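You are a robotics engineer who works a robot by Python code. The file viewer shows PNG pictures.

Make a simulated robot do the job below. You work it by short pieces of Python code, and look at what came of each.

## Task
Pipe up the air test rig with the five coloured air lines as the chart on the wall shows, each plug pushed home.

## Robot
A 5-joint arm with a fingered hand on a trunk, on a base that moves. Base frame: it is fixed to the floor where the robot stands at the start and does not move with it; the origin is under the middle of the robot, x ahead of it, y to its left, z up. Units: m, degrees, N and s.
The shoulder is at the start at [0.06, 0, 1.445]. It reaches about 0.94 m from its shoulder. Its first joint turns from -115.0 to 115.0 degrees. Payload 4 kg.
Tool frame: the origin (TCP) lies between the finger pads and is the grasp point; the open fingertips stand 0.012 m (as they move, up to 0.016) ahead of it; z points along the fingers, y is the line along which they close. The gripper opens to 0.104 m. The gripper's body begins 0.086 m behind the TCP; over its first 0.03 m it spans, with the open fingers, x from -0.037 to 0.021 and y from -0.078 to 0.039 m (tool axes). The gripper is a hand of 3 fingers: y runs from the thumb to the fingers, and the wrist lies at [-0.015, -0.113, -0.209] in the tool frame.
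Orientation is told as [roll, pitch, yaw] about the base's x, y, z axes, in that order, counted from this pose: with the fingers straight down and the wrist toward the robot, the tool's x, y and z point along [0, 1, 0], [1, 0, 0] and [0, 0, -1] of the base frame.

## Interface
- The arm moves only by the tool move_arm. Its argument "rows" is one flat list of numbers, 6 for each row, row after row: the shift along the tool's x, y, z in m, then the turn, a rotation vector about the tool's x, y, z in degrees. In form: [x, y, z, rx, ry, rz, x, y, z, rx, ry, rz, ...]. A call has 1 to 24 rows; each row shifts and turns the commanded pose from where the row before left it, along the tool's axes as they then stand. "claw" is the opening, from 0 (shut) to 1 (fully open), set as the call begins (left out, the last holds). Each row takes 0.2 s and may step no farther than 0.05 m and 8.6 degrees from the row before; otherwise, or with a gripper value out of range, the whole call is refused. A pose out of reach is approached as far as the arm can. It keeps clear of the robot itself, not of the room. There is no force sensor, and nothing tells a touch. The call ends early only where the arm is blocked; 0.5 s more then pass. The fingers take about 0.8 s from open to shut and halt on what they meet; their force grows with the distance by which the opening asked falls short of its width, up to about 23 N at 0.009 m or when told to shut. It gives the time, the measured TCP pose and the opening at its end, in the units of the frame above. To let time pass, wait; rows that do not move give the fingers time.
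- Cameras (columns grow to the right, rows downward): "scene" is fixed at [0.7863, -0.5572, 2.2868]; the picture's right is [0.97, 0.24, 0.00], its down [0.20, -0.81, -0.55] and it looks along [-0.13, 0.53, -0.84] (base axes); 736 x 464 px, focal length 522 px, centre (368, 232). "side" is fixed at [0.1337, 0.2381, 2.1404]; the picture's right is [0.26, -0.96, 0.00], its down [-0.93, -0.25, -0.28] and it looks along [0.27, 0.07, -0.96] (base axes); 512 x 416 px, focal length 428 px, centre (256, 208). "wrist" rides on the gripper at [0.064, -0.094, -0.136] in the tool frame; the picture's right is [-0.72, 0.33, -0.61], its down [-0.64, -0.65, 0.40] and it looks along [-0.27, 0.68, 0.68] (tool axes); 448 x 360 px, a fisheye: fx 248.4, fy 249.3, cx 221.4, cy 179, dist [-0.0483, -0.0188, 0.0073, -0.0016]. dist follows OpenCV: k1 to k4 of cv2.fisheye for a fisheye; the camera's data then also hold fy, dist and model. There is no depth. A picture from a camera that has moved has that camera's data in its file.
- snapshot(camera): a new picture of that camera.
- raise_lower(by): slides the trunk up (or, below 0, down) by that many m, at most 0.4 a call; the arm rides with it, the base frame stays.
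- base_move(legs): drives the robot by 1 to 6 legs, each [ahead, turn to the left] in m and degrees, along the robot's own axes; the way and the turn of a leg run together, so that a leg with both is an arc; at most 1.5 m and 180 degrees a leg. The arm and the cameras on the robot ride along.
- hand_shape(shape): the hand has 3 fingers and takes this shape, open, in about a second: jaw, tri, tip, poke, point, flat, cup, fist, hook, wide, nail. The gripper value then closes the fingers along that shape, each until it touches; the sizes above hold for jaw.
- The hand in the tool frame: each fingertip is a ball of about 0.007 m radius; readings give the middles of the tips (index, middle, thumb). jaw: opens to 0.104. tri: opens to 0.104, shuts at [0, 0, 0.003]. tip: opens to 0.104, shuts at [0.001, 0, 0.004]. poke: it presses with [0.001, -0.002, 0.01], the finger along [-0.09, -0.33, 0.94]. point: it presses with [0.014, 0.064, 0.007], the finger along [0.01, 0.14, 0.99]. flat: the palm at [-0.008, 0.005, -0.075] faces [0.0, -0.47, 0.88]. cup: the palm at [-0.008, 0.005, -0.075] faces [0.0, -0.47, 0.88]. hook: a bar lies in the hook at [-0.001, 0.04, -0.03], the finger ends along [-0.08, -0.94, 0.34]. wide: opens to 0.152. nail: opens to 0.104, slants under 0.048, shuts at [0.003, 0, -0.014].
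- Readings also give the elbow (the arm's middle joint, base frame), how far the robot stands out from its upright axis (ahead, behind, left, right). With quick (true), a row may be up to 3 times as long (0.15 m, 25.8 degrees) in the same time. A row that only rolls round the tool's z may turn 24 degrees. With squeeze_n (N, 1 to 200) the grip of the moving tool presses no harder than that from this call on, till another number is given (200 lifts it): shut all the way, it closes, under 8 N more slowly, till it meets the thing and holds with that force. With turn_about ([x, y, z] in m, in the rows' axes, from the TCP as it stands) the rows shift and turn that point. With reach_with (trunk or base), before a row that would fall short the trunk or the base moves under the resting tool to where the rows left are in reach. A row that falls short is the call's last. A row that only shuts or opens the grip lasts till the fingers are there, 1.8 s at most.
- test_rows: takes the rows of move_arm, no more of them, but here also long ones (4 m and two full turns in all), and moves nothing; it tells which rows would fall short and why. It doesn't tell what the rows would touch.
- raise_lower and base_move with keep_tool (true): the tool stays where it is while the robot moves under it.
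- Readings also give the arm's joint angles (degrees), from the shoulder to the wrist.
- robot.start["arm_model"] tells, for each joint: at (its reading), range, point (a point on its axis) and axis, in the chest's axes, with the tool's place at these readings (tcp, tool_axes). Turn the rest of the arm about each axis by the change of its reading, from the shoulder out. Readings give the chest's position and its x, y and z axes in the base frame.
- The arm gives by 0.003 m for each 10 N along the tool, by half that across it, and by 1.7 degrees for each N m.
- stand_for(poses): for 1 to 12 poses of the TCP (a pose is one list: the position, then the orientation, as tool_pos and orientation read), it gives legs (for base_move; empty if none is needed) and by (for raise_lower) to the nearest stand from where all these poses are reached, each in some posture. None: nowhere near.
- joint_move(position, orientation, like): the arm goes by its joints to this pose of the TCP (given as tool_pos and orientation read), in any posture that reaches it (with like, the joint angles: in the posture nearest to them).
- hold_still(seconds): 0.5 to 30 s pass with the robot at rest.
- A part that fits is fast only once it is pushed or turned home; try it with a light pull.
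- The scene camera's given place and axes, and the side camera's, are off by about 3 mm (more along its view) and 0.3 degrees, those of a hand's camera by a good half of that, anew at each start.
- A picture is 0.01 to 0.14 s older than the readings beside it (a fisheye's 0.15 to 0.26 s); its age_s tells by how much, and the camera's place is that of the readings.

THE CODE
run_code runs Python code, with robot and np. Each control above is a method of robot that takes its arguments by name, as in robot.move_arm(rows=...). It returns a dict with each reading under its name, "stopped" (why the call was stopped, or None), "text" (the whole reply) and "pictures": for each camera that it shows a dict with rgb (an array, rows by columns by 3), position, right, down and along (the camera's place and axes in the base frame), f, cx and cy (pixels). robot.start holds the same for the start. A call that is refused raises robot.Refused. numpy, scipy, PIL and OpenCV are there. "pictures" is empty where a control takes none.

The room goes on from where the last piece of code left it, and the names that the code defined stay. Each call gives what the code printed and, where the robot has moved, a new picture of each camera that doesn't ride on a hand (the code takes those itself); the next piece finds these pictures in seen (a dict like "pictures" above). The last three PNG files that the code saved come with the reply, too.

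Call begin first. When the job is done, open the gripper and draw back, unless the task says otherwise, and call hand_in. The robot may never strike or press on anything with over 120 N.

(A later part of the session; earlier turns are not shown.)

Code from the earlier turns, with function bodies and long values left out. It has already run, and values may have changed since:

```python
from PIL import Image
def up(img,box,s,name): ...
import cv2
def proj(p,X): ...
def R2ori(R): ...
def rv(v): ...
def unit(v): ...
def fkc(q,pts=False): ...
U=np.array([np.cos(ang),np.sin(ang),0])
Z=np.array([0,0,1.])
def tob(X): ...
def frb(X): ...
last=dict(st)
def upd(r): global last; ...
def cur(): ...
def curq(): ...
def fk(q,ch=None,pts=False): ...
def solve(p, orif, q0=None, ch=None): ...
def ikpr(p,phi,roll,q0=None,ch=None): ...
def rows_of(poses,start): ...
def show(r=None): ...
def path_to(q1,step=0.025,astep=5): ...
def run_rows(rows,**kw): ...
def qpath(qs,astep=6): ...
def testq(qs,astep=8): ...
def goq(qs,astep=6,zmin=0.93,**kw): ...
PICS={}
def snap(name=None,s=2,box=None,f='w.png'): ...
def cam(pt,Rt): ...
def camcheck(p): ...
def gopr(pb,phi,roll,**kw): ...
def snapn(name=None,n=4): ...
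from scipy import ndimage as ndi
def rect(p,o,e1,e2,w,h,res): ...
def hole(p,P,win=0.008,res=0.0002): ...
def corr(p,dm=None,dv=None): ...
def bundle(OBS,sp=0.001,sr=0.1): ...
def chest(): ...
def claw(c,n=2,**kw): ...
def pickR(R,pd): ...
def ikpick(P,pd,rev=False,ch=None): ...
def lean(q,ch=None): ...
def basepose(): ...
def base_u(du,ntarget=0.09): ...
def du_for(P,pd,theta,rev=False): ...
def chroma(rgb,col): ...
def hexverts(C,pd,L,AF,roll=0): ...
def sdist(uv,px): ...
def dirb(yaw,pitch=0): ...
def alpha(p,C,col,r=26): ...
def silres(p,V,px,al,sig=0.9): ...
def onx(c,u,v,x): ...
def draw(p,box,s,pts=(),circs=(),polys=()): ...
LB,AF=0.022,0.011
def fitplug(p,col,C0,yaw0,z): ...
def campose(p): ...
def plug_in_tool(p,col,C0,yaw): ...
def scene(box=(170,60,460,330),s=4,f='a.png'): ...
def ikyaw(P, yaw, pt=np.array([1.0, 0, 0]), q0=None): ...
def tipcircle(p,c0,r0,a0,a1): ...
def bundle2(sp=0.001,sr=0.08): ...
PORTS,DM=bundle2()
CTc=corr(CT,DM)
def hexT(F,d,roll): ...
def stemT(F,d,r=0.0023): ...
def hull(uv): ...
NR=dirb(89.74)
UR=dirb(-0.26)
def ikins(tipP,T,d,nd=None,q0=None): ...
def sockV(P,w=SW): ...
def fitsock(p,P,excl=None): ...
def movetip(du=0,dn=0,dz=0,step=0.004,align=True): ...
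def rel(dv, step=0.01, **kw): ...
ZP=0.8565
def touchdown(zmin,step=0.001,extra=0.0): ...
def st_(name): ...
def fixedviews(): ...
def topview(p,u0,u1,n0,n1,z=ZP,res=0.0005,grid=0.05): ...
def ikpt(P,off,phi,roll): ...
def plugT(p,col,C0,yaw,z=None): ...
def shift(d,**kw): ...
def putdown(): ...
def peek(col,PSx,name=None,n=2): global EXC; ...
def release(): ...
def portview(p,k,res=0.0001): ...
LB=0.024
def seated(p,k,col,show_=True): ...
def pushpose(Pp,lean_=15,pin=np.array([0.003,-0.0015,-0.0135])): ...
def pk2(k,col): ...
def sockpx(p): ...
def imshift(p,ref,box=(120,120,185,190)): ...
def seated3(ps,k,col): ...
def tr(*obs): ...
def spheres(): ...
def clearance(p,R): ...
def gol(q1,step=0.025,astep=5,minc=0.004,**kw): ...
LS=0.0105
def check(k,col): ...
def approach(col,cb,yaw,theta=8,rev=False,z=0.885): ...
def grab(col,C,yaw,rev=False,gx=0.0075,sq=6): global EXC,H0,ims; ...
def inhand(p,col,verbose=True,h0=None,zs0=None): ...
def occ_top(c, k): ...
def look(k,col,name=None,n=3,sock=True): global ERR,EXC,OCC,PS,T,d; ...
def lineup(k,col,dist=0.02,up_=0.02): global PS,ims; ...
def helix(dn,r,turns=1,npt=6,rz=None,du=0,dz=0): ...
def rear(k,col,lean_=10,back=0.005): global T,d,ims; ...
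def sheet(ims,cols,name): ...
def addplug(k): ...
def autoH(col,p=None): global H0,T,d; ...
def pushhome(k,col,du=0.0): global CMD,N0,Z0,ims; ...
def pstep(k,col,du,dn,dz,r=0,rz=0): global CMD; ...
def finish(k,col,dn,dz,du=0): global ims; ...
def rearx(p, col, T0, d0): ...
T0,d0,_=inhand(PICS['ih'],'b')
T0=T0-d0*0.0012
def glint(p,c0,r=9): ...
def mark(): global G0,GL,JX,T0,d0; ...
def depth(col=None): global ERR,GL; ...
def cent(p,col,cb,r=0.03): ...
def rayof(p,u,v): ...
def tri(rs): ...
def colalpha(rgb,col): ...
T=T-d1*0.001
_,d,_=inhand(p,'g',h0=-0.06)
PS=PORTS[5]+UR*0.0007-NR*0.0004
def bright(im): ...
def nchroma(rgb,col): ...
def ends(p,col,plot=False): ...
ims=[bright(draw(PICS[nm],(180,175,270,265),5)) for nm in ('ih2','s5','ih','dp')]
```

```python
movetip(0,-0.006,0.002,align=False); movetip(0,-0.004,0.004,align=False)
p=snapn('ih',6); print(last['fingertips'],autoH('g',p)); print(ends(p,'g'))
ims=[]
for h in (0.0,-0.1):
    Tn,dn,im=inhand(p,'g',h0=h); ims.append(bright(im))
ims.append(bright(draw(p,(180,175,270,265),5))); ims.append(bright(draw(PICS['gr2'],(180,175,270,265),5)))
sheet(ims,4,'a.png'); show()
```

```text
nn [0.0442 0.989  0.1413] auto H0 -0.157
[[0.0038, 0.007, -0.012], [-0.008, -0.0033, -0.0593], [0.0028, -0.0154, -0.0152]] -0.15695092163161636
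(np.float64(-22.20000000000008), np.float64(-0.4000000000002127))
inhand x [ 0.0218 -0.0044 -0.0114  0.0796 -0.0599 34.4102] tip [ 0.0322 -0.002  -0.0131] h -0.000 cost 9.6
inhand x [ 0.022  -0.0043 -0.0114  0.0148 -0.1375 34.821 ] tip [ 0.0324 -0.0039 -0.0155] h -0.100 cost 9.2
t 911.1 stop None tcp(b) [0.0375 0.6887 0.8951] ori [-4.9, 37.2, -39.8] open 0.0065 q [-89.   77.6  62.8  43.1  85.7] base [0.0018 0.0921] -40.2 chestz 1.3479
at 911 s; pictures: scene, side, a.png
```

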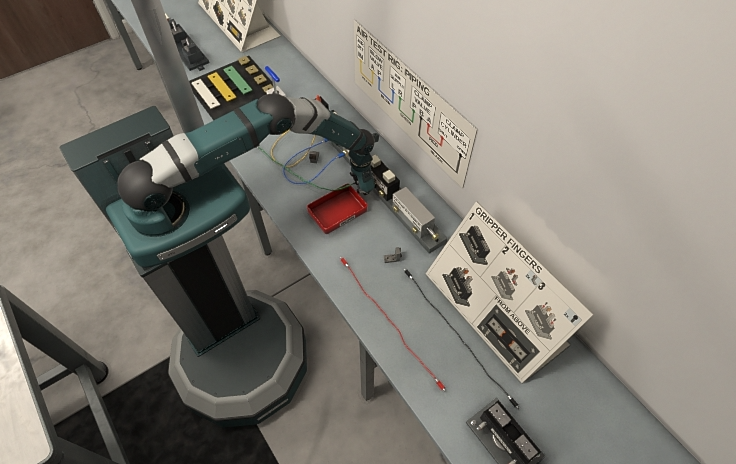

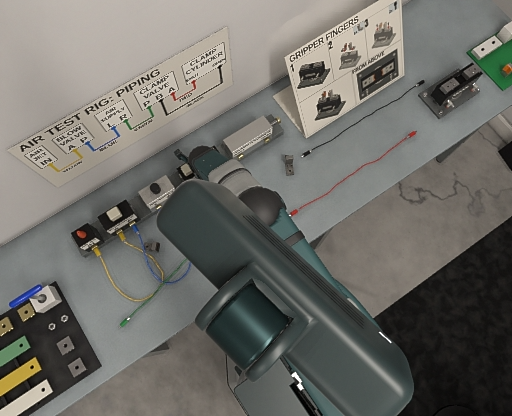

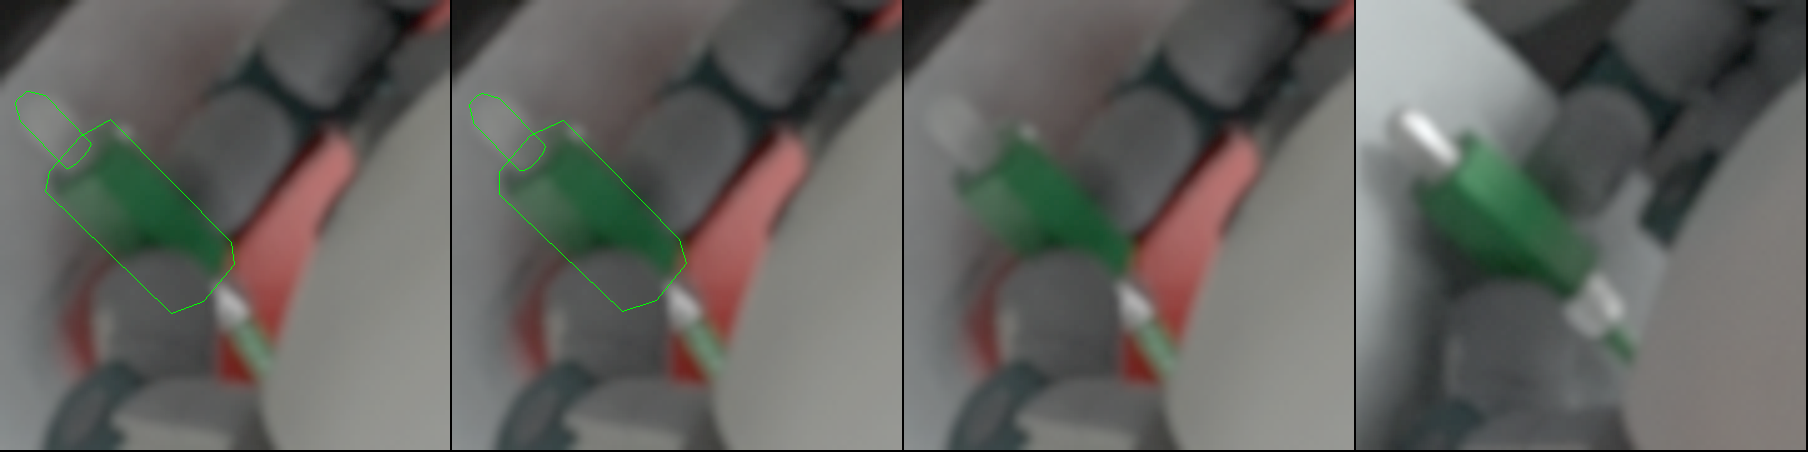

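```python
def refit(col,h,name='ih'):
    global T,T0,d0,E0
    p=snapn(name,4); Tn,dn,im=inhand(p,col,h0=h); T=Tn-dn*0.0007; T0,d0=T.copy(),dn; E0=ends(p,col)
    t,R=campose(p); tip=0.5*(t+R@T+cur()[0]+cur()[1]@T); return np.array([(tip-PS)@UR,(tip-PS)@NR,tip[2]-PS[2]]),cv2.resize(bright(im),(480,480))
def depth(col):
    global ERR
    p=snapn('dp',3); e=ends(p,col); s=(e[0]-E0[0])*1e-3
    t,R=campose(p); Tn=T0+d0*s; tip=0.5*(t+R@Tn+cur()[0]+cur()[1]@Tn); ERR=np.array([(tip-PS)@UR,(tip-PS)@NR,tip[2]-PS[2]])
    print('slid %.1f front %.1f'%(s*1e3,e[1]-E0[1]),'tip',(ERR*1e3).round(1),'tcp',(tob(0.5*(t+cur()[0]))*1e3).round(1),'ft',(np.array(last['fingertips'])[[0,2]].ravel()*1e3).round(1),clearance(*cur())[:2])
    F=T0-d0*LS; return bright(draw(p,(180,175,276,271),5,polys=[hull(proj(CTc,hexT(F,d0,30)))]))
ims=[]
e,im=refit('g',-0.16); print(e*1e3)
movetip(-e[0],-e[1]-0.004,-e[2],align=False); e,im=refit('g',-0.16); print(e*1e3); ims.append(im)
movetip(-e[0],-e[1]-0.0005,-e[2],align=False); ims.append(depth('g'))
movetip(0,0.002,0,align=False); ims.append(depth('g'))
movetip(0,0.002,0.0003,align=False); ims.append(depth('g'))
sheet(ims,2,'a.png')
```

```text
inhand x [ 0.0222 -0.0043 -0.0116 -0.0297 -0.1813 36.6911] tip [ 0.0325 -0.0052 -0.017 ] h -0.160 cost 9.4
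[ 1.6799 -7.1761  4.3851]
inhand x [ 0.0212 -0.0042 -0.0111 -0.0214 -0.1877  9.1421] tip [ 0.0315 -0.0048 -0.0165] h -0.160 cost 9.9
[-0.7367 -3.5179  0.7891]
slid 0.6 front 0.2 tip [-0.   0.1  0.4] tcp [ 35.9 696.5 891. ] ft [  4.4   7.2 -13.9   2.8 -15.4 -15.2] (0.0055, 'tray')
slid -0.4 front -0.8 tip [-0.5  1.1 -0.9] tcp [ 35.4 698.5 889.7] ft [  4.4   7.2 -13.9   1.7 -15.7 -15. ] (0.0054, 'tray')
slid -1.4 front -2.2 tip [ 0.9  1.6 -1.3] tcp [ 36.8 700.  889.5] ft [  4.4   7.2 -13.9   1.7 -15.7 -15. ] (0.0066, 'tray')
at 916 s; pictures: scene, side, a.png
```

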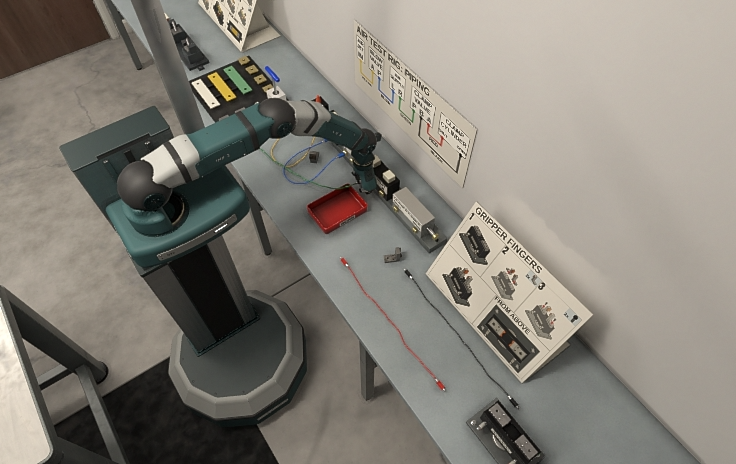

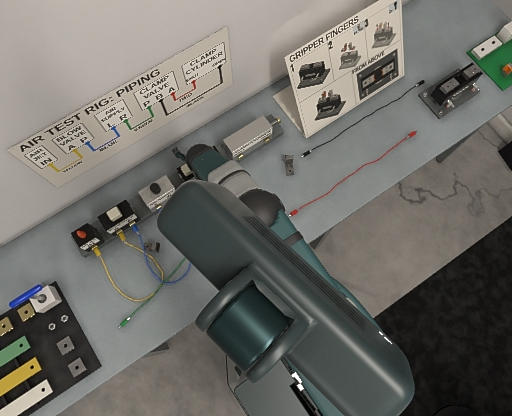

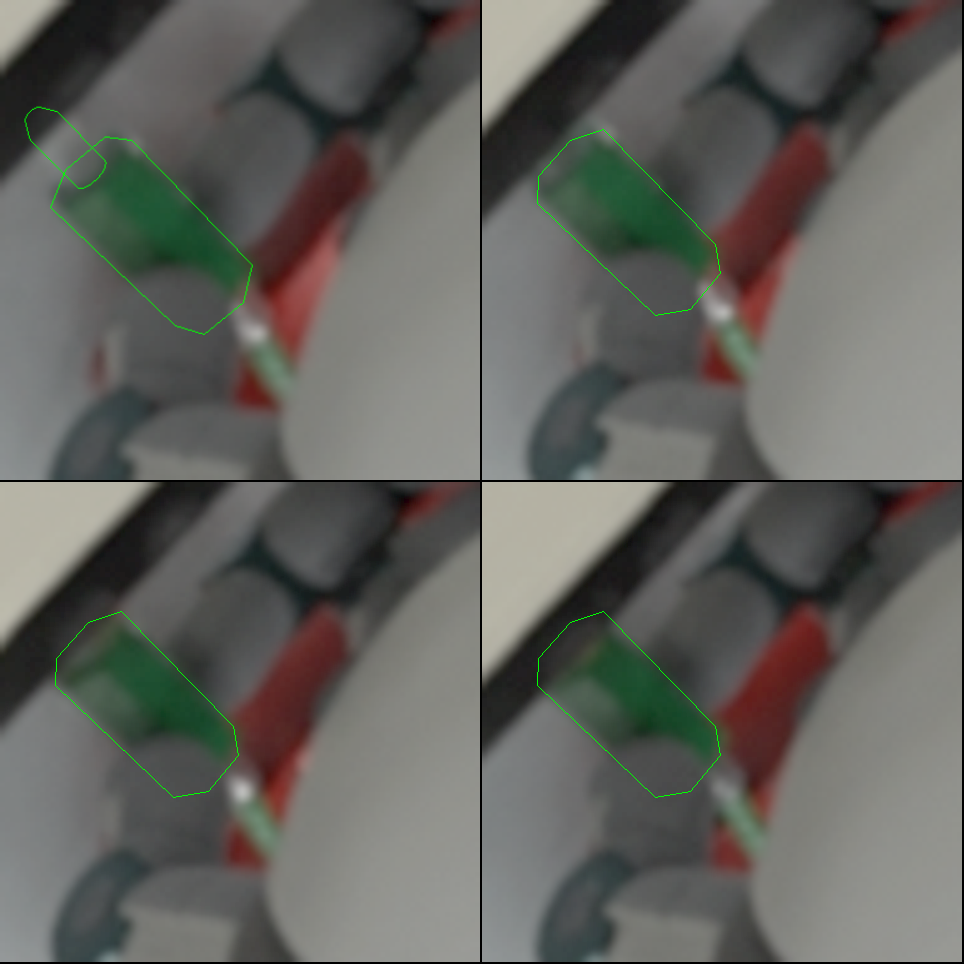

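```python
ims=[]
movetip(0,0.0,0.0015,align=False); ims.append(depth('g'))
movetip(0.0005,0.0005,0.0015,align=False); ims.append(depth('g'))
movetip(0.0003,0.001,0.0015,align=False); ims.append(depth('g'))
helix(0.001,0.0007,rz=0.001,dz=0.0005); ims.append(depth('g'))
sheet(ims,2,'a.png')
```

```text
slid -1.2 front -1.4 tip [0.3 1.8 0.6] tcp [ 36.2 700.  891.5] ft [  4.4   7.2 -13.9   1.7 -15.7 -15. ] (0.0081, 'tray')
slid -1.4 front -2.2 tip [1.  1.8 2. ] tcp [ 36.9 700.2 892.9] ft [  4.4   7.2 -13.9   1.7 -15.7 -15. ] (0.009, 'cv')
slid -1.4 front -4.6 tip [1.9 2.3 4.1] tcp [ 37.8 700.6 895. ] ft [  4.4   7.2 -13.9   1.7 -15.7 -15. ] (0.0087, 's6')
slid -1.8 front -4.6 tip [1.5 3.3 4.2] tcp [ 37.5 702.1 895.1] ft [  4.4   7.2 -13.9   1.9 -15.6 -14.9] (0.0072, 'cv')
at 921 s; pictures: scene, side, a.png
```

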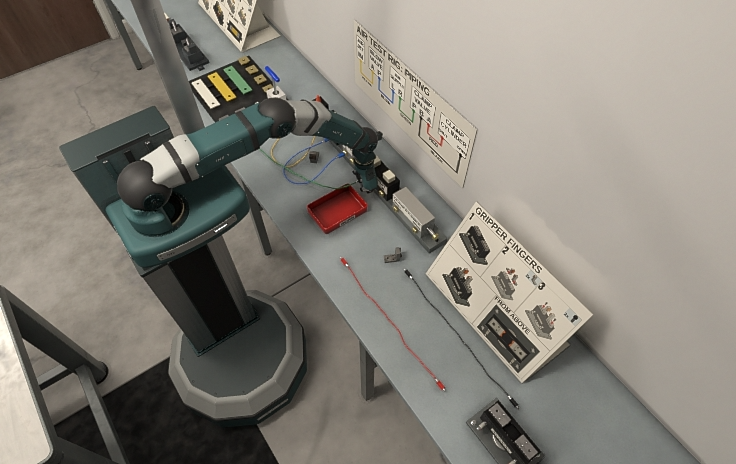

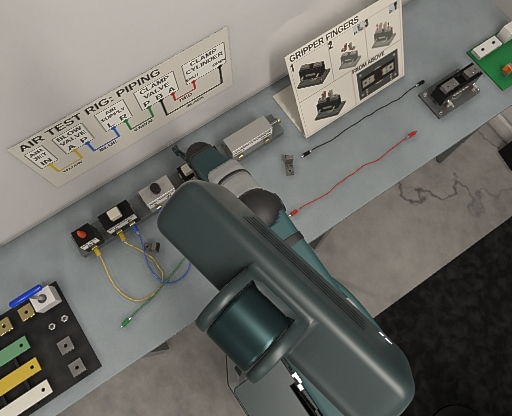

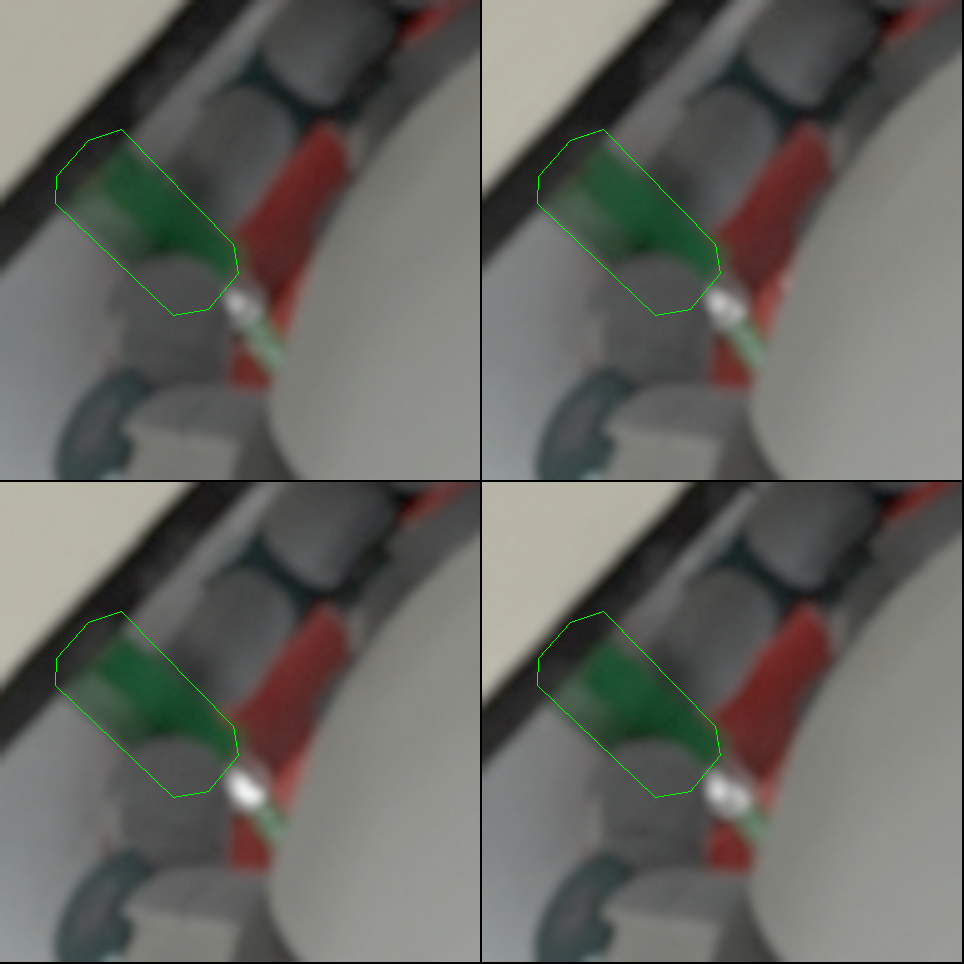

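```python
ims=[]
helix(0.001,0.0007,rz=0.001,dz=-0.0005,du=-0.0005); ims.append(depth('g'))
claw(0.0,n=2,squeeze_n=10); upd(robot.hold_still(seconds=0.5)); ims.append(depth('g'))
helix(0.0015,0.0007,rz=0.0012,dz=0.0); ims.append(depth('g'))
helix(0.001,0.0007,rz=0.0012,dz=0.0); ims.append(depth('g'))
sheet(ims,2,'a.png')
```

```text
slid -1.8 front -7.2 tip [1.5 3.5 4.2] tcp [ 37.5 702.3 895.1] ft [  4.4   7.2 -13.9   1.9 -15.6 -14.9] (0.0065, 'cv')
slid -0.8 front -3.4 tip [1.8 4.1 4.2] tcp [ 37.7 701.8 895. ] ft [  5.1   8.  -12.7   2.3 -13.7 -14. ] (0.0069, 's6')
slid -1.4 front -4.8 tip [1.2 5.3 4.7] tcp [ 37.1 703.7 895.5] ft [  5.1   8.  -12.7   2.3 -13.7 -14. ] (0.005, 's6')
slid -1.6 front -6.0 tip [1.4 5.7 4.5] tcp [ 37.3 704.3 895.3] ft [  5.1   8.  -12.7   2.6 -14.3 -14.3] (0.0043, 's6')
at 929 s; pictures: scene, side, a.png
```

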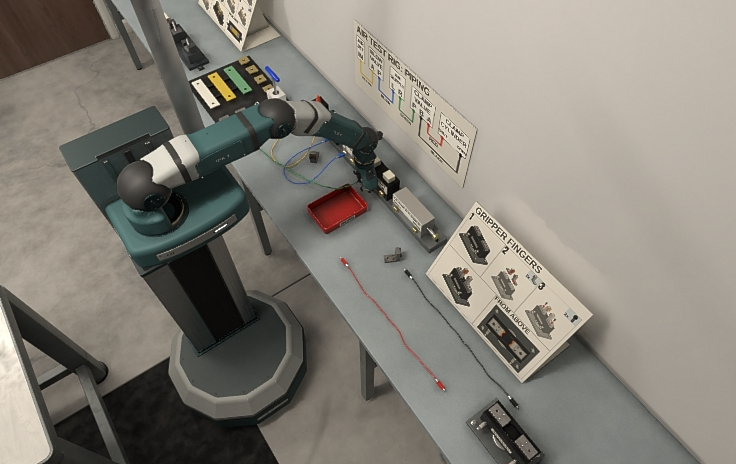

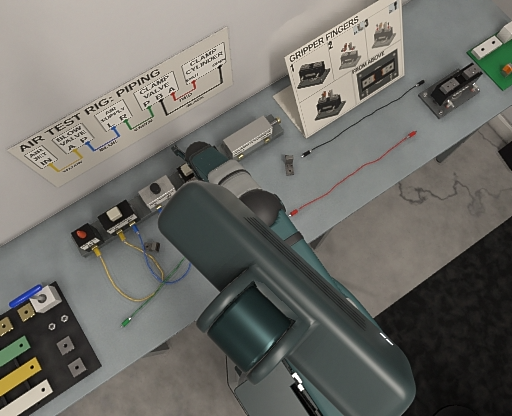

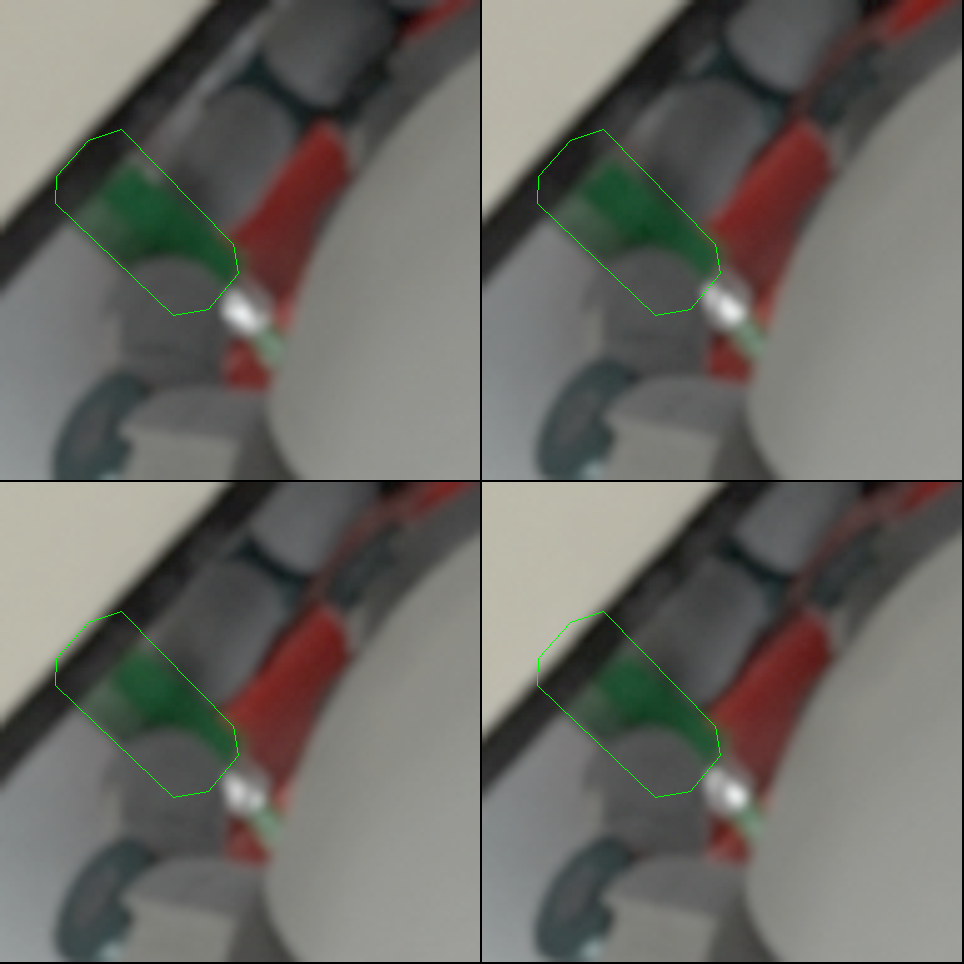

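```python
ims=[]
helix(0.001,0.0006,rz=0.0012,dz=0.0); ims.append(depth('g'))
movetip(0,-0.0025,-0.0005,align=False)
release()
rear(5,'g')
sheet(ims,3,'a.png')
```

```text
slid -2.2 front -6.4 tip [0.7 5.7 3.8] tcp [ 36.7 704.9 894.7] ft [  5.1   8.  -12.7   2.6 -14.3 -14.3] (0.0044, 's6')
clear (0.0274, 's7', 14) t 936.4 stop None tcp(b) [0.0444 0.677  0.9265] ori [11.5, 36.3, -33.9] open 0.0232 q [-88.4  65.5  86.   18.8  89. ] base [0.0018 0.0921] -40.2 chestz 1.3496
gap 5.3 lat -0.6 yaw 1.3 sock [ 0.7651 -0.1152 16.5442]
clear (0.018, 'tray', 13) t 937.7 stop None tcp(b) [0.0473 0.6913 0.9114] ori [11.9, 36.0, -33.1] open 0.0232 q [-88.1  69.1  81.2  19.7  88.1] base [0.0018 0.0921] -40.2 chestz 1.3496
Traceback (most recent call last):
  File "code160", line 5, in <module>
    rear(5,'g')
    ~~~~^^^^^^^
  File "code87", line 11, in rear
    gol(pushpose(Pf-0.025*R[:,2],lean_)[0],step=0.012); gol(pushpose(Pf,lean_)[0],step=0.008); upd(robot.hold_still(seconds=0.5))
                                                        ~~~^^^^^^^^^^^^^^^^^^^^^^^^^^^^^^^^^^
  File "code66", line 24, in gol
    assert cl[0]>min(minc,c0-0.0005),('too close',cl)
           ^^^^^^^^^^^^^^^^^^^^^^^^^
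AssertionError: ('too close', (-0.0003, 'tray', 15))
at 938 s; pictures: scene, side
```

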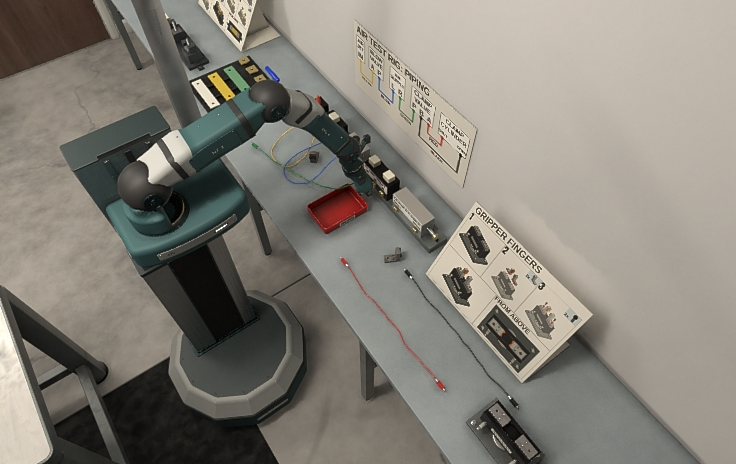

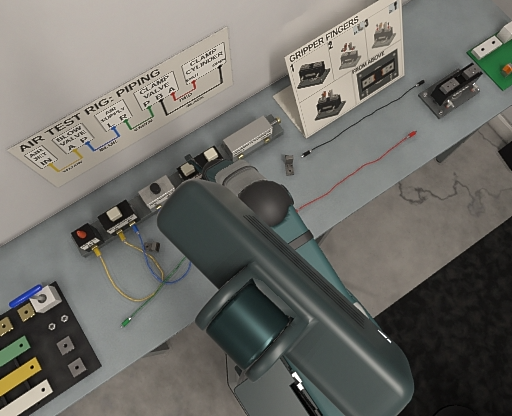

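```python
p=PICS['s4']; Cc,pd,Ps=seated(p,5,'g')
for ln in (10,7,5,3,0):
    for back in (0.005,):
        Pf=Cc-pd*(LB/2+back); q,_,_=pushpose(Pf,ln); q2,_,_=pushpose(Pf+0.006*NR,ln); print(ln,clearance(*fk(q)),clearance(*fk(q2)))
Image.fromarray(portview(p,5)).save('a.png'); up(snapn()['rgb'],(0,0,448,360),2,'w.png')
```

```text
gap 5.3 lat -0.6 yaw 1.3 sock [ 0.7651 -0.1152 16.5442]
10 (0.0015, 'tray', 15) (0.0046, 'tray', 15)
7 (0.0021, 'tray', 15) (0.0048, 'tray', 15)
5 (0.0025, 'tray', 15) (0.0051, 'tray', 15)
3 (0.0029, 'tray', 15) (0.0053, 'tray', 15)
0 (0.0036, 'tray', 15) (0.0058, 'tray', 15)
at 938 s; pictures: a.png, w.png
```

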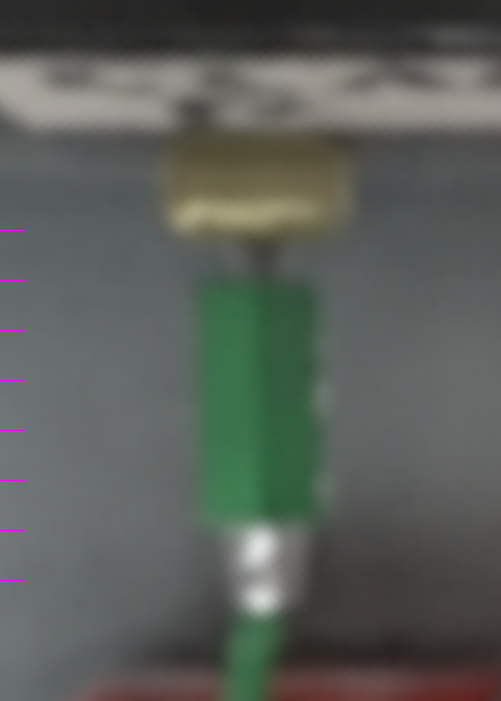

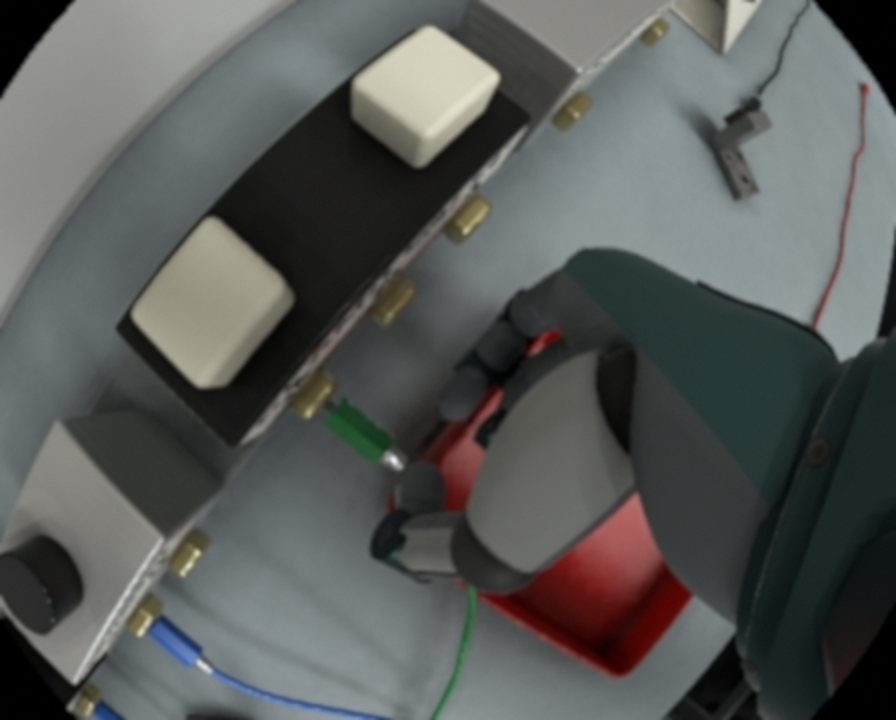

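```python
def rear(k,col,lean_=10,back=0.005,dz=0.0,minc=0.004):
    global d,T,ims
    q,_,_=pushpose(PORTS[k]-NR*0.045+0.012*UR+0.03*Z,lean_); gol(q,step=0.015); upd(robot.hold_still(seconds=0.5))
    p=snapn('s4'); Cc,pd,Ps=seated(p,k,col); t,R=campose(p); OFFS=(t-fk(curq())[0])*0.5; ims=[cv2.resize(portview(p,k),(440,440))]
    Pf=Cc-pd*(LB/2+back)-OFFS+dz*Z
    q,d,T=pushpose(Pf,lean_); R=fk(q)[1]
    gol(pushpose(Pf-0.025*R[:,2],lean_)[0],step=0.012); gol(pushpose(Pf,lean_)[0],step=0.008,minc=minc); upd(robot.hold_still(seconds=0.5))
    Cc,pd,Ps=pk2(k,col); t,R=campose(PICS['pp']); e=Cc-pd*(LB/2+back)-(t+R@T); e[2]=PORTS[k][2]+dz-0.5*((t+R@T)[2]+(cur()[0]+cur()[1]@T)[2]); print('pin err',tob(e)); assert np.linalg.norm(e)<0.005
    movetip(e@UR,e@NR,e[2],align=False); pk2(k,col)
rear(5,'g',lean_=7,back=0.0045,dz=0.001,minc=0.0005)
print(clearance(*cur())); sheet(ims,3,'a.png')
```

```text
clear (0.0246, 'tray', 13) t 938.3 stop None tcp(b) [0.0443 0.6816 0.9217] ori [8.5, 36.5, -35.8] open 0.0232 q [-88.4  67.4  82.1  23.2  89.3] base [0.0018 0.0921] -40.2 chestz 1.3496
gap 4.7 lat -0.0 yaw 0.5 sock [ 0.5827  0.6716 16.6428]
clear (0.0203, 'tray', 13) t 939.7 stop None tcp(b) [0.0468 0.6934 0.9134] ori [8.3, 36.6, -35.7] open 0.0232 q [-88.1  70.   77.7  25.3  88.6] base [0.0018 0.0921] -40.2 chestz 1.3496
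clear (0.0023, 'tray', 15) t 940.8 stop None tcp(b) [0.0334 0.6927 0.8921] ori [8.2, 36.7, -35.6] open 0.0232 q [-89.5  73.   75.6  24.5  89.8] base [0.0018 0.0921] -40.2 chestz 1.3496
gap 4.8 lat -0.3 yaw 2.2 sock [ 0.2168 -0.3649 16.5345]
   ft [  3.   19.2 -13.2   2.7 -19.9 -14.4] 0.0232 tcp [ 33.8915 693.0161 892.2415] None
pin err [-0.0007  0.0012  0.0012]
gap 5.0 lat -0.2 yaw 2.1 sock [ 0.7305 -0.5559 16.9796]
   ft [  3.   19.2 -13.2   2.7 -19.9 -14.4] 0.0232 tcp [ 33.0979 693.9837 894.8657] None
(0.0039, 'tray', 15)
at 942 s; pictures: scene, side, a.png
```

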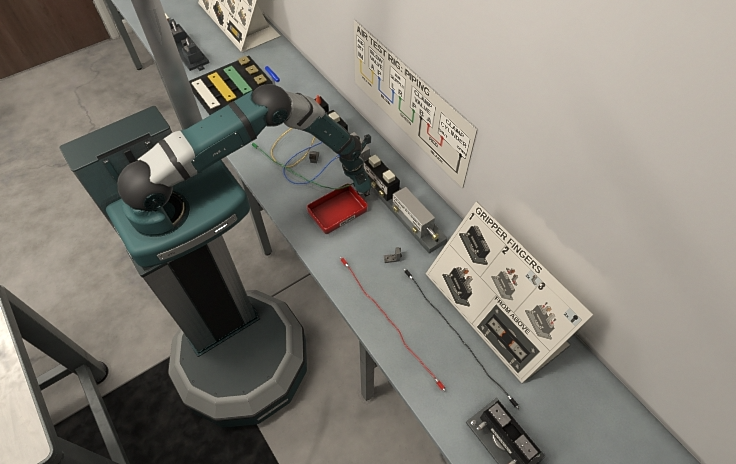

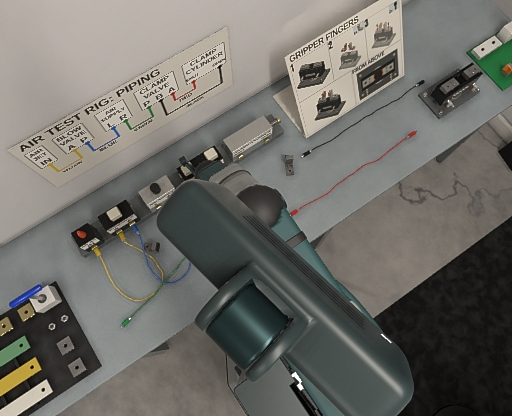

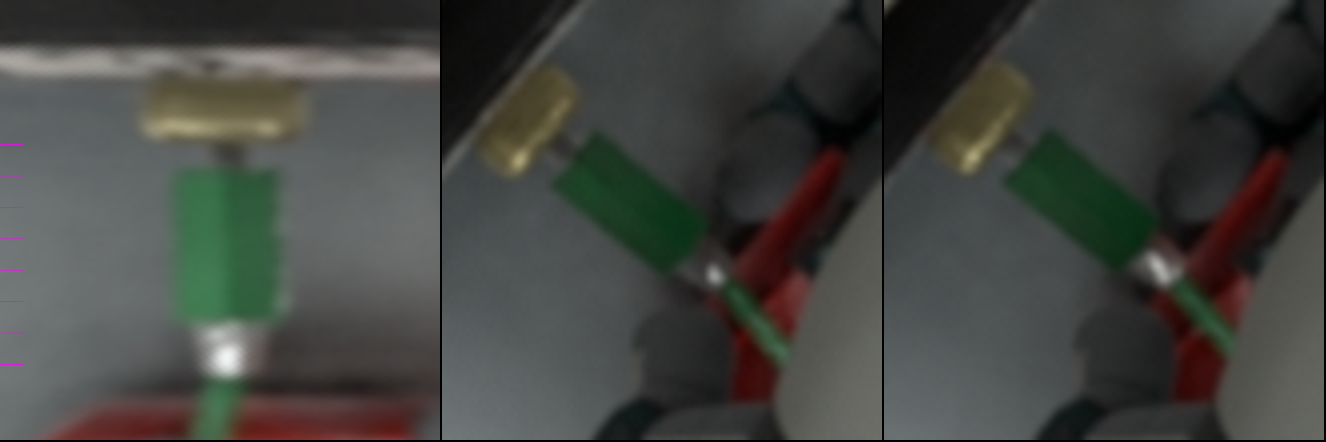

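```python
g=pushhome(5,'g',du=-0.0005)
ims=ims[:1]+ims[-3:]
sheet([bright(i) for i in ims],4,'a.png')
```

```text
gap 5.0 lat -1.0 yaw 0.1 sock [ 0.0654 -3.0223 16.8527]
   ft [  5.8   5.6 -13.4   3.6 -10.6 -15.2] 0.0018 tcp [ 32.7004 690.754  894.0231] None
gap 4.8 lat -0.8 yaw -0.5 sock [-0.4955 -0.6322 16.7101]
   ft [  7.2   6.4 -13.8   4.2 -10.6 -15.1] 0.0017 tcp [ 32.1912 691.3508 891.6658] None
   cmd [-0.5  2.   0.7] defl n 1.8 z 2.1
gap 4.2 lat -0.8 yaw -1.3 sock [ 0.2462  0.9278 16.2321]
   ft [  7.2   6.4 -13.8   4.2 -10.6 -15.1] 0.0017 tcp [ 32.7975 693.3317 892.3266] None
   cmd [-0.5  4.   1.4] defl n 1.7 z 1.8
gap 1.6 lat -0.8 yaw -0.4 sock [ 0.6462  0.9173 16.8656]
   ft [  7.2   6.4 -13.8   4.2 -10.6 -15.1] 0.0016 tcp [ 33.5587 696.1542 893.3078] None
   cmd [-0.5  6.   2.1] defl n 0.9 z 2.0
gap 1.7 lat -0.9 yaw 0.2 sock [-0.2432  0.3139 17.2211]
   ft [  7.2   6.4 -13.8   3.3 -10.2 -16.2] 0.0015 tcp [ 32.6346 695.1866 895.5081] None
   cmd [-0.5  6.   4.1] defl n 2.3 z 1.9
gap 1.6 lat -0.7 yaw 1.5 sock [-0.093   0.2843 16.8609]
   ft [  7.2   6.4 -13.8   3.3 -10.2 -16.2] 0.0019 tcp [ 33.301  695.6779 892.2931] None
   cmd [-0.5  7.   1.1] defl n 1.6 z 2.4
gap 1.8 lat -0.8 yaw 1.4 sock [-0.6047 -0.6117 17.148 ]
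   ft [  7.2   6.4 -13.8   3.3 -10.2 -16.2] 0.0015 tcp [ 32.7265 694.5055 894.9324] None
   cmd [-0.5  8.   4.1] defl n 4.2 z 2.5
at 951 s; pictures: scene, side, a.png
```

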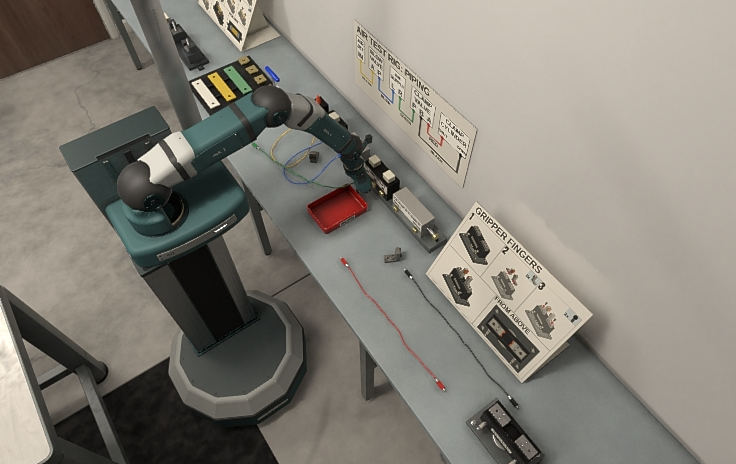

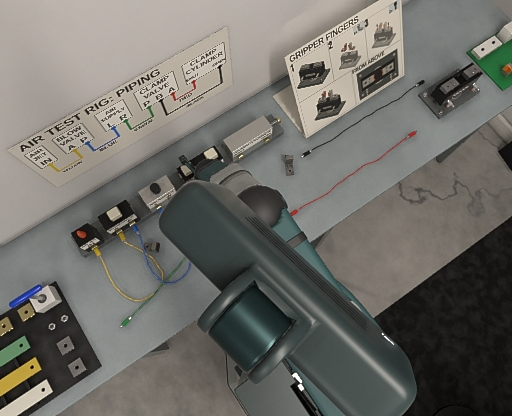

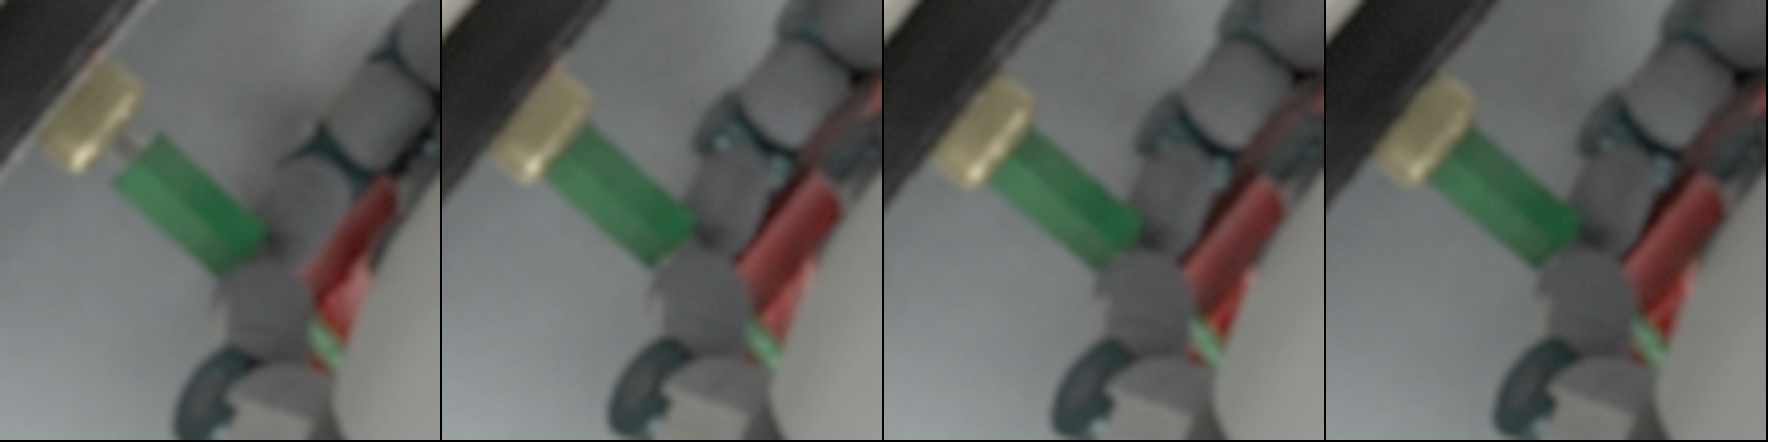

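```python
ims=[]
pstep(5,'g',0,0.001,-0.001,r=0.001,rz=0.0015)
finish(5,'g',0.007,0.001)
```

```text
gap 1.7 lat -0.5 yaw 1.8 sock [-1.1108 -1.5167 17.081 ]
   ft [  7.2   6.4 -13.8   3.3 -10.2 -16.2] 0.0016 tcp [ 32.4466 693.9888 894.6109] None
   cmd [-0.5  9.   3.1] defl n 4.6 z 2.8
gap 1.3 lat -0.5 yaw 1.3 sock [ 2.0918  1.1622 16.9067]
   ft [  7.2   6.4 -13.8   3.3 -10.2 -16.2] 0.0015 tcp [ 35.4738 696.2395 892.8892] None
gap 1.5 lat -0.6 yaw 0.1 sock [-0.0464  0.8103 16.8352]
   ft [  3.7   6.  -13.    3.6  -9.9 -16.8] 0.0001 tcp [ 32.7784 696.4551 894.3198] None
clear (0.0424, 'p5', 0) t 960.6 stop None tcp(b) [0.0483 0.6672 0.9501] ori [-0.9, 36.9, -40.9] open 0.0234 q [-88.   64.7  80.4  35.2  88.3] base [0.0018 0.0921] -40.2 chestz 1.3486
gap 1.4 lat -0.6 yaw -2.1 sock [ 0.5443  0.6174 16.8572]
at 961 s; pictures: scene, side, a.png
```

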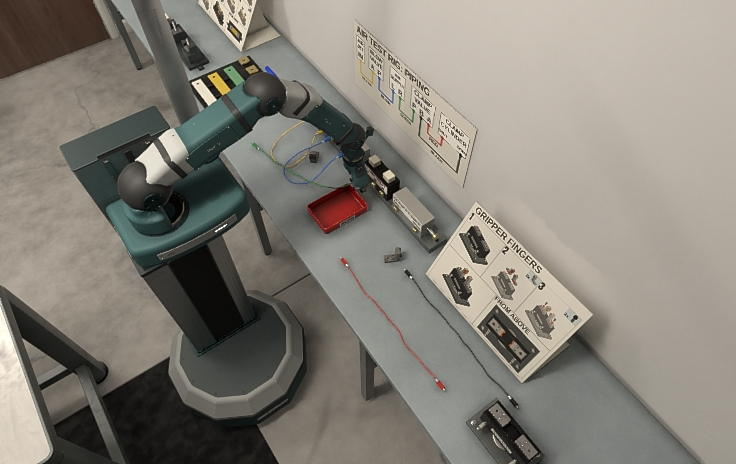

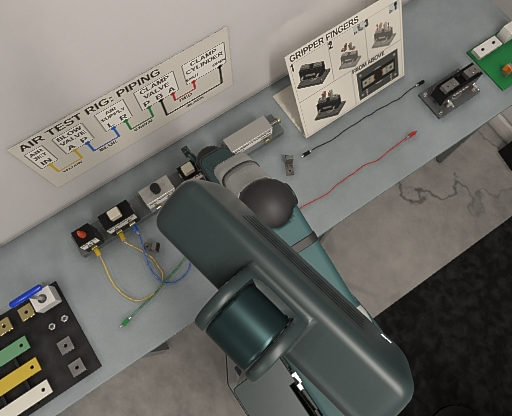

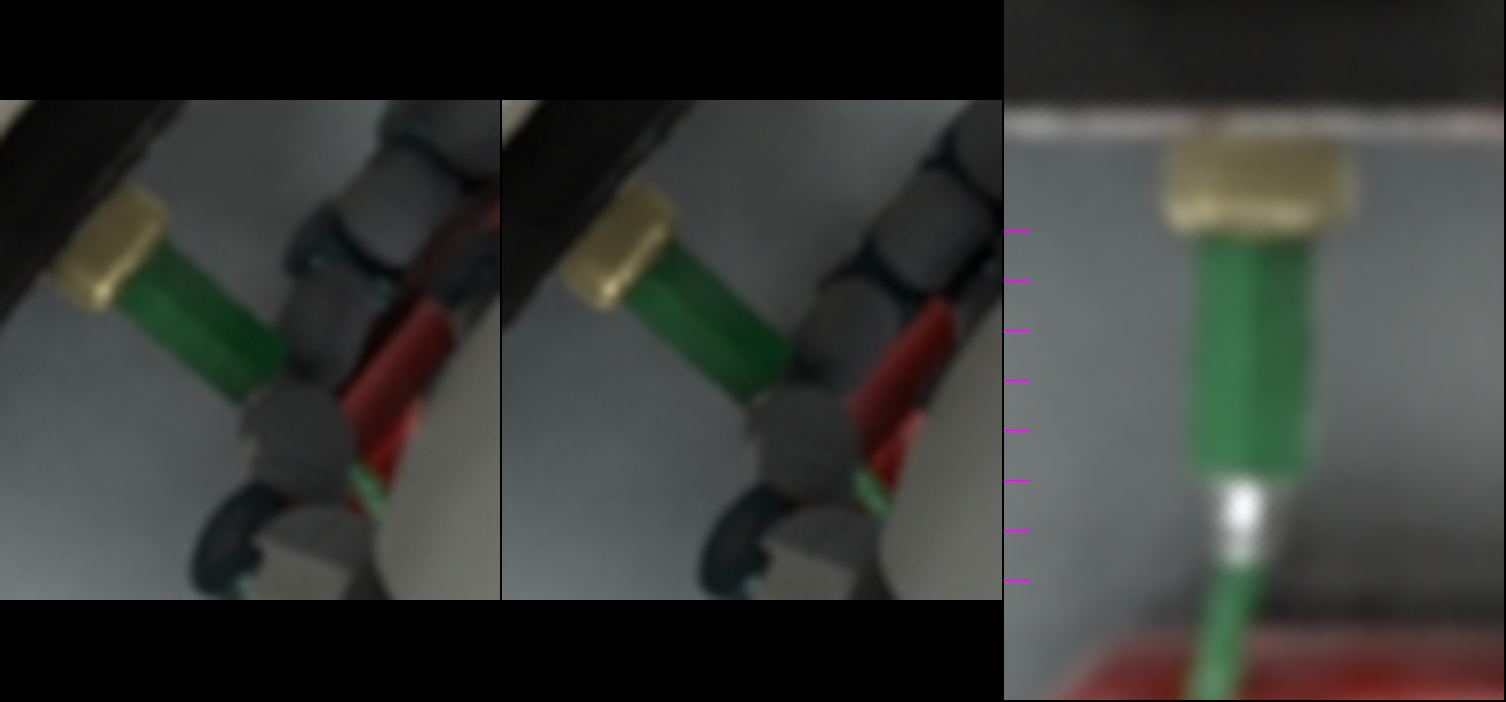

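```python
gopr([0.05,0.55,1.02],180,86)
sc,sd=fixedviews()
Image.fromarray(topview(sc,-0.6,0.4,0.34,0.82,res=0.0008)).save('c.png')
print(cent(sc,'g',[-0.36,0.52],0.025))
for yw in (185,190,195,200):
    P=frb([-0.35,0.515,0.86]); du=du_for(P,dirb(yw),5,False); c,Cx=chest(); q,e=ikpick(P,dirb(yw),False,ch=(c+du*U,Cx)); print(yw,du,q,e)
```

```text
clear (0.0627, 'tray', 13) t 962.7 stop None tcp(b) [0.0496 0.5517 1.0202] ori [-0.2, 37.0, -39.3] open 0.0234 q [-87.2  43.8 112.4  23.6  86.2] base [0.0018 0.0921] -40.2 chestz 1.3486
[-0.3568  0.5178]
185 -0.3093695698908019 [-101.3717   70.6181  118.4636  -46.3621    8.266 ] 1.1102230246251565e-14
190 -0.2701734474417657 [-106.3718   70.5452  116.7048  -44.5304    8.2661] 3.3306690738754696e-14
195 -0.2287148922081962 [-111.3719   70.546   114.2435  -42.0699    8.2663] 2.55351295663786e-13
200 -0.18411158811855238 [-112.       70.944   111.6075  -40.2091   12.5254] 3.221094925549581
at 963 s; pictures: scene, side, c.png
```

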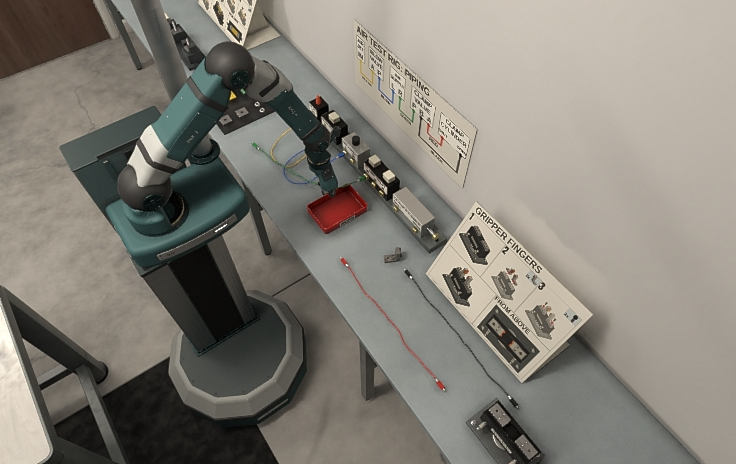

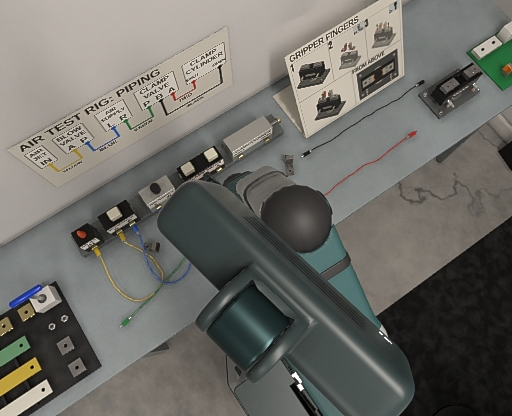

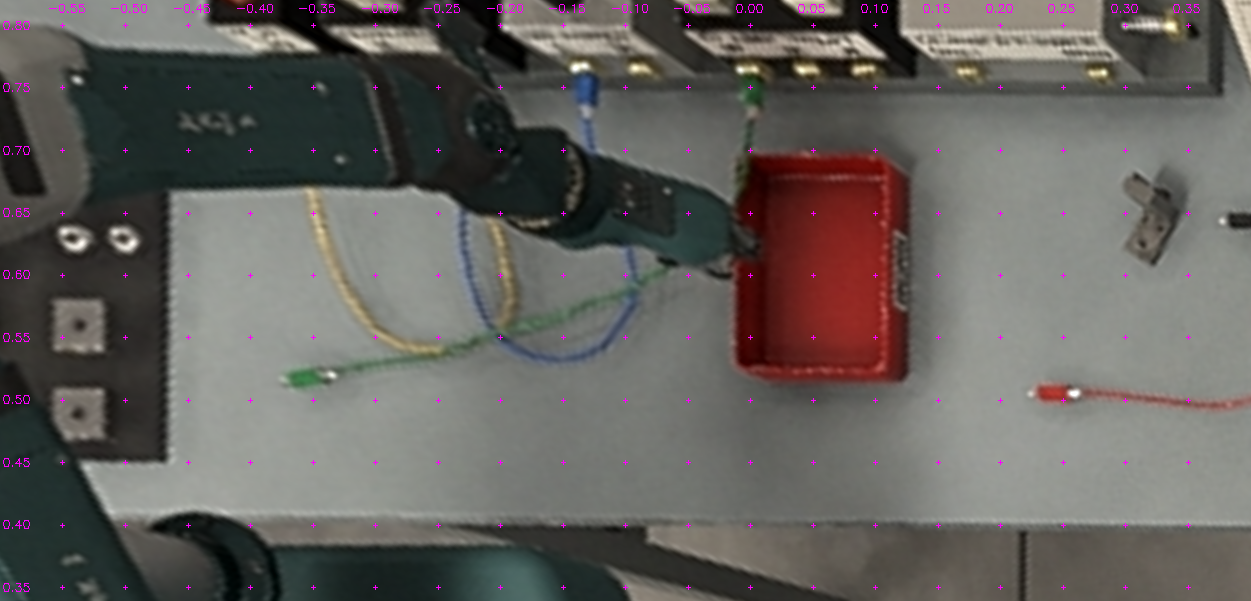

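```python
claw(0.25)
P=frb([-0.351,0.512,0.885]); du=du_for(P,dirb(190),7,False); print(du)
base_u(du)
upd(robot.base_move(legs=[[0,10]])); show()
q,e=ikyaw(frb([-0.30,0.52,1.0]),150); gol(q)
q,e=ikpick(P-0.012*dirb(190)+0.07*Z,dirb(190),False); print(q,e,lean(q)); gol(q)
q,e=ikpick(P-0.014*dirb(190),dirb(190),False); gol(q); upd(robot.hold_still(seconds=0.5))
p=snapn('ap'); C,yaw,t,im=plugT(p,'g',frb([-0.351,0.512,ZP]),190); up(p['rgb'],(0,0,448,360),2,'w.png')
Image.fromarray(draw(p,(120,170,250,290),6,polys=[hull(proj(corr(p,DM),hexverts(C,dirb(yaw),LB,AF)))])).save('a.png')
```

```text
-0.24906934926849436
t 965.1 stop None tcp(b) [-0.2033  0.5507  1.0175] ori [-0.3, 37.0, -39.2] open 0.0262 q [-87.2  44.  112.1  23.9  86.2] base [-0.2463  0.0866] -39.9 chestz 1.3477
t 966.4 stop None tcp(b) [-0.2861  0.55    1.0194] ori [-0.4, 37.0, -29.1] open 0.0262 q [-87.1  43.9 112.2  23.9  86.1] base [-0.2439  0.0904] -30.0 chestz 1.3474
clear (0.1294, 'br1', 14) t 968.9 stop None tcp(b) [-0.2979  0.519   1.0012] ori [-0.3, 37.3, 19.6] open 0.0262 q [-89.7  47.1 110.5  22.4  40. ] base [-0.244   0.0903] -30.0 chestz 1.3474
[-97.0031  53.6458 128.7662 -39.7724   9.3383] 2.220446049250313e-14 5.6509611162916595
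clear (0.138, 'p0', 14) t 972.1 stop None tcp(b) [-0.3401  0.5161  0.9524] ori [5.8, 0.1, 59.6] open 0.0262 q [-97.1  53.8 128.5 -39.9   9.5] base [-0.244   0.0903] -30.0 chestz 1.3474
clear (0.1107, 'mat', 13) t 973.2 stop None tcp(b) [-0.3364  0.5127  0.8829] ori [5.6, 0.5, 59.6] open 0.0262 q [-96.9  66.3 121.2 -44.7   9.3] base [-0.244   0.0903] -30.0 chestz 1.3474
plug(b) [-0.3465  0.5089  0.8565] yaw 189.7 cost 6.2 in tool [ 0.0066 -0.0018  0.0276] [0.9954 0.0058 0.0965]
at 974 s; pictures: scene, side, w.png, a.png
```

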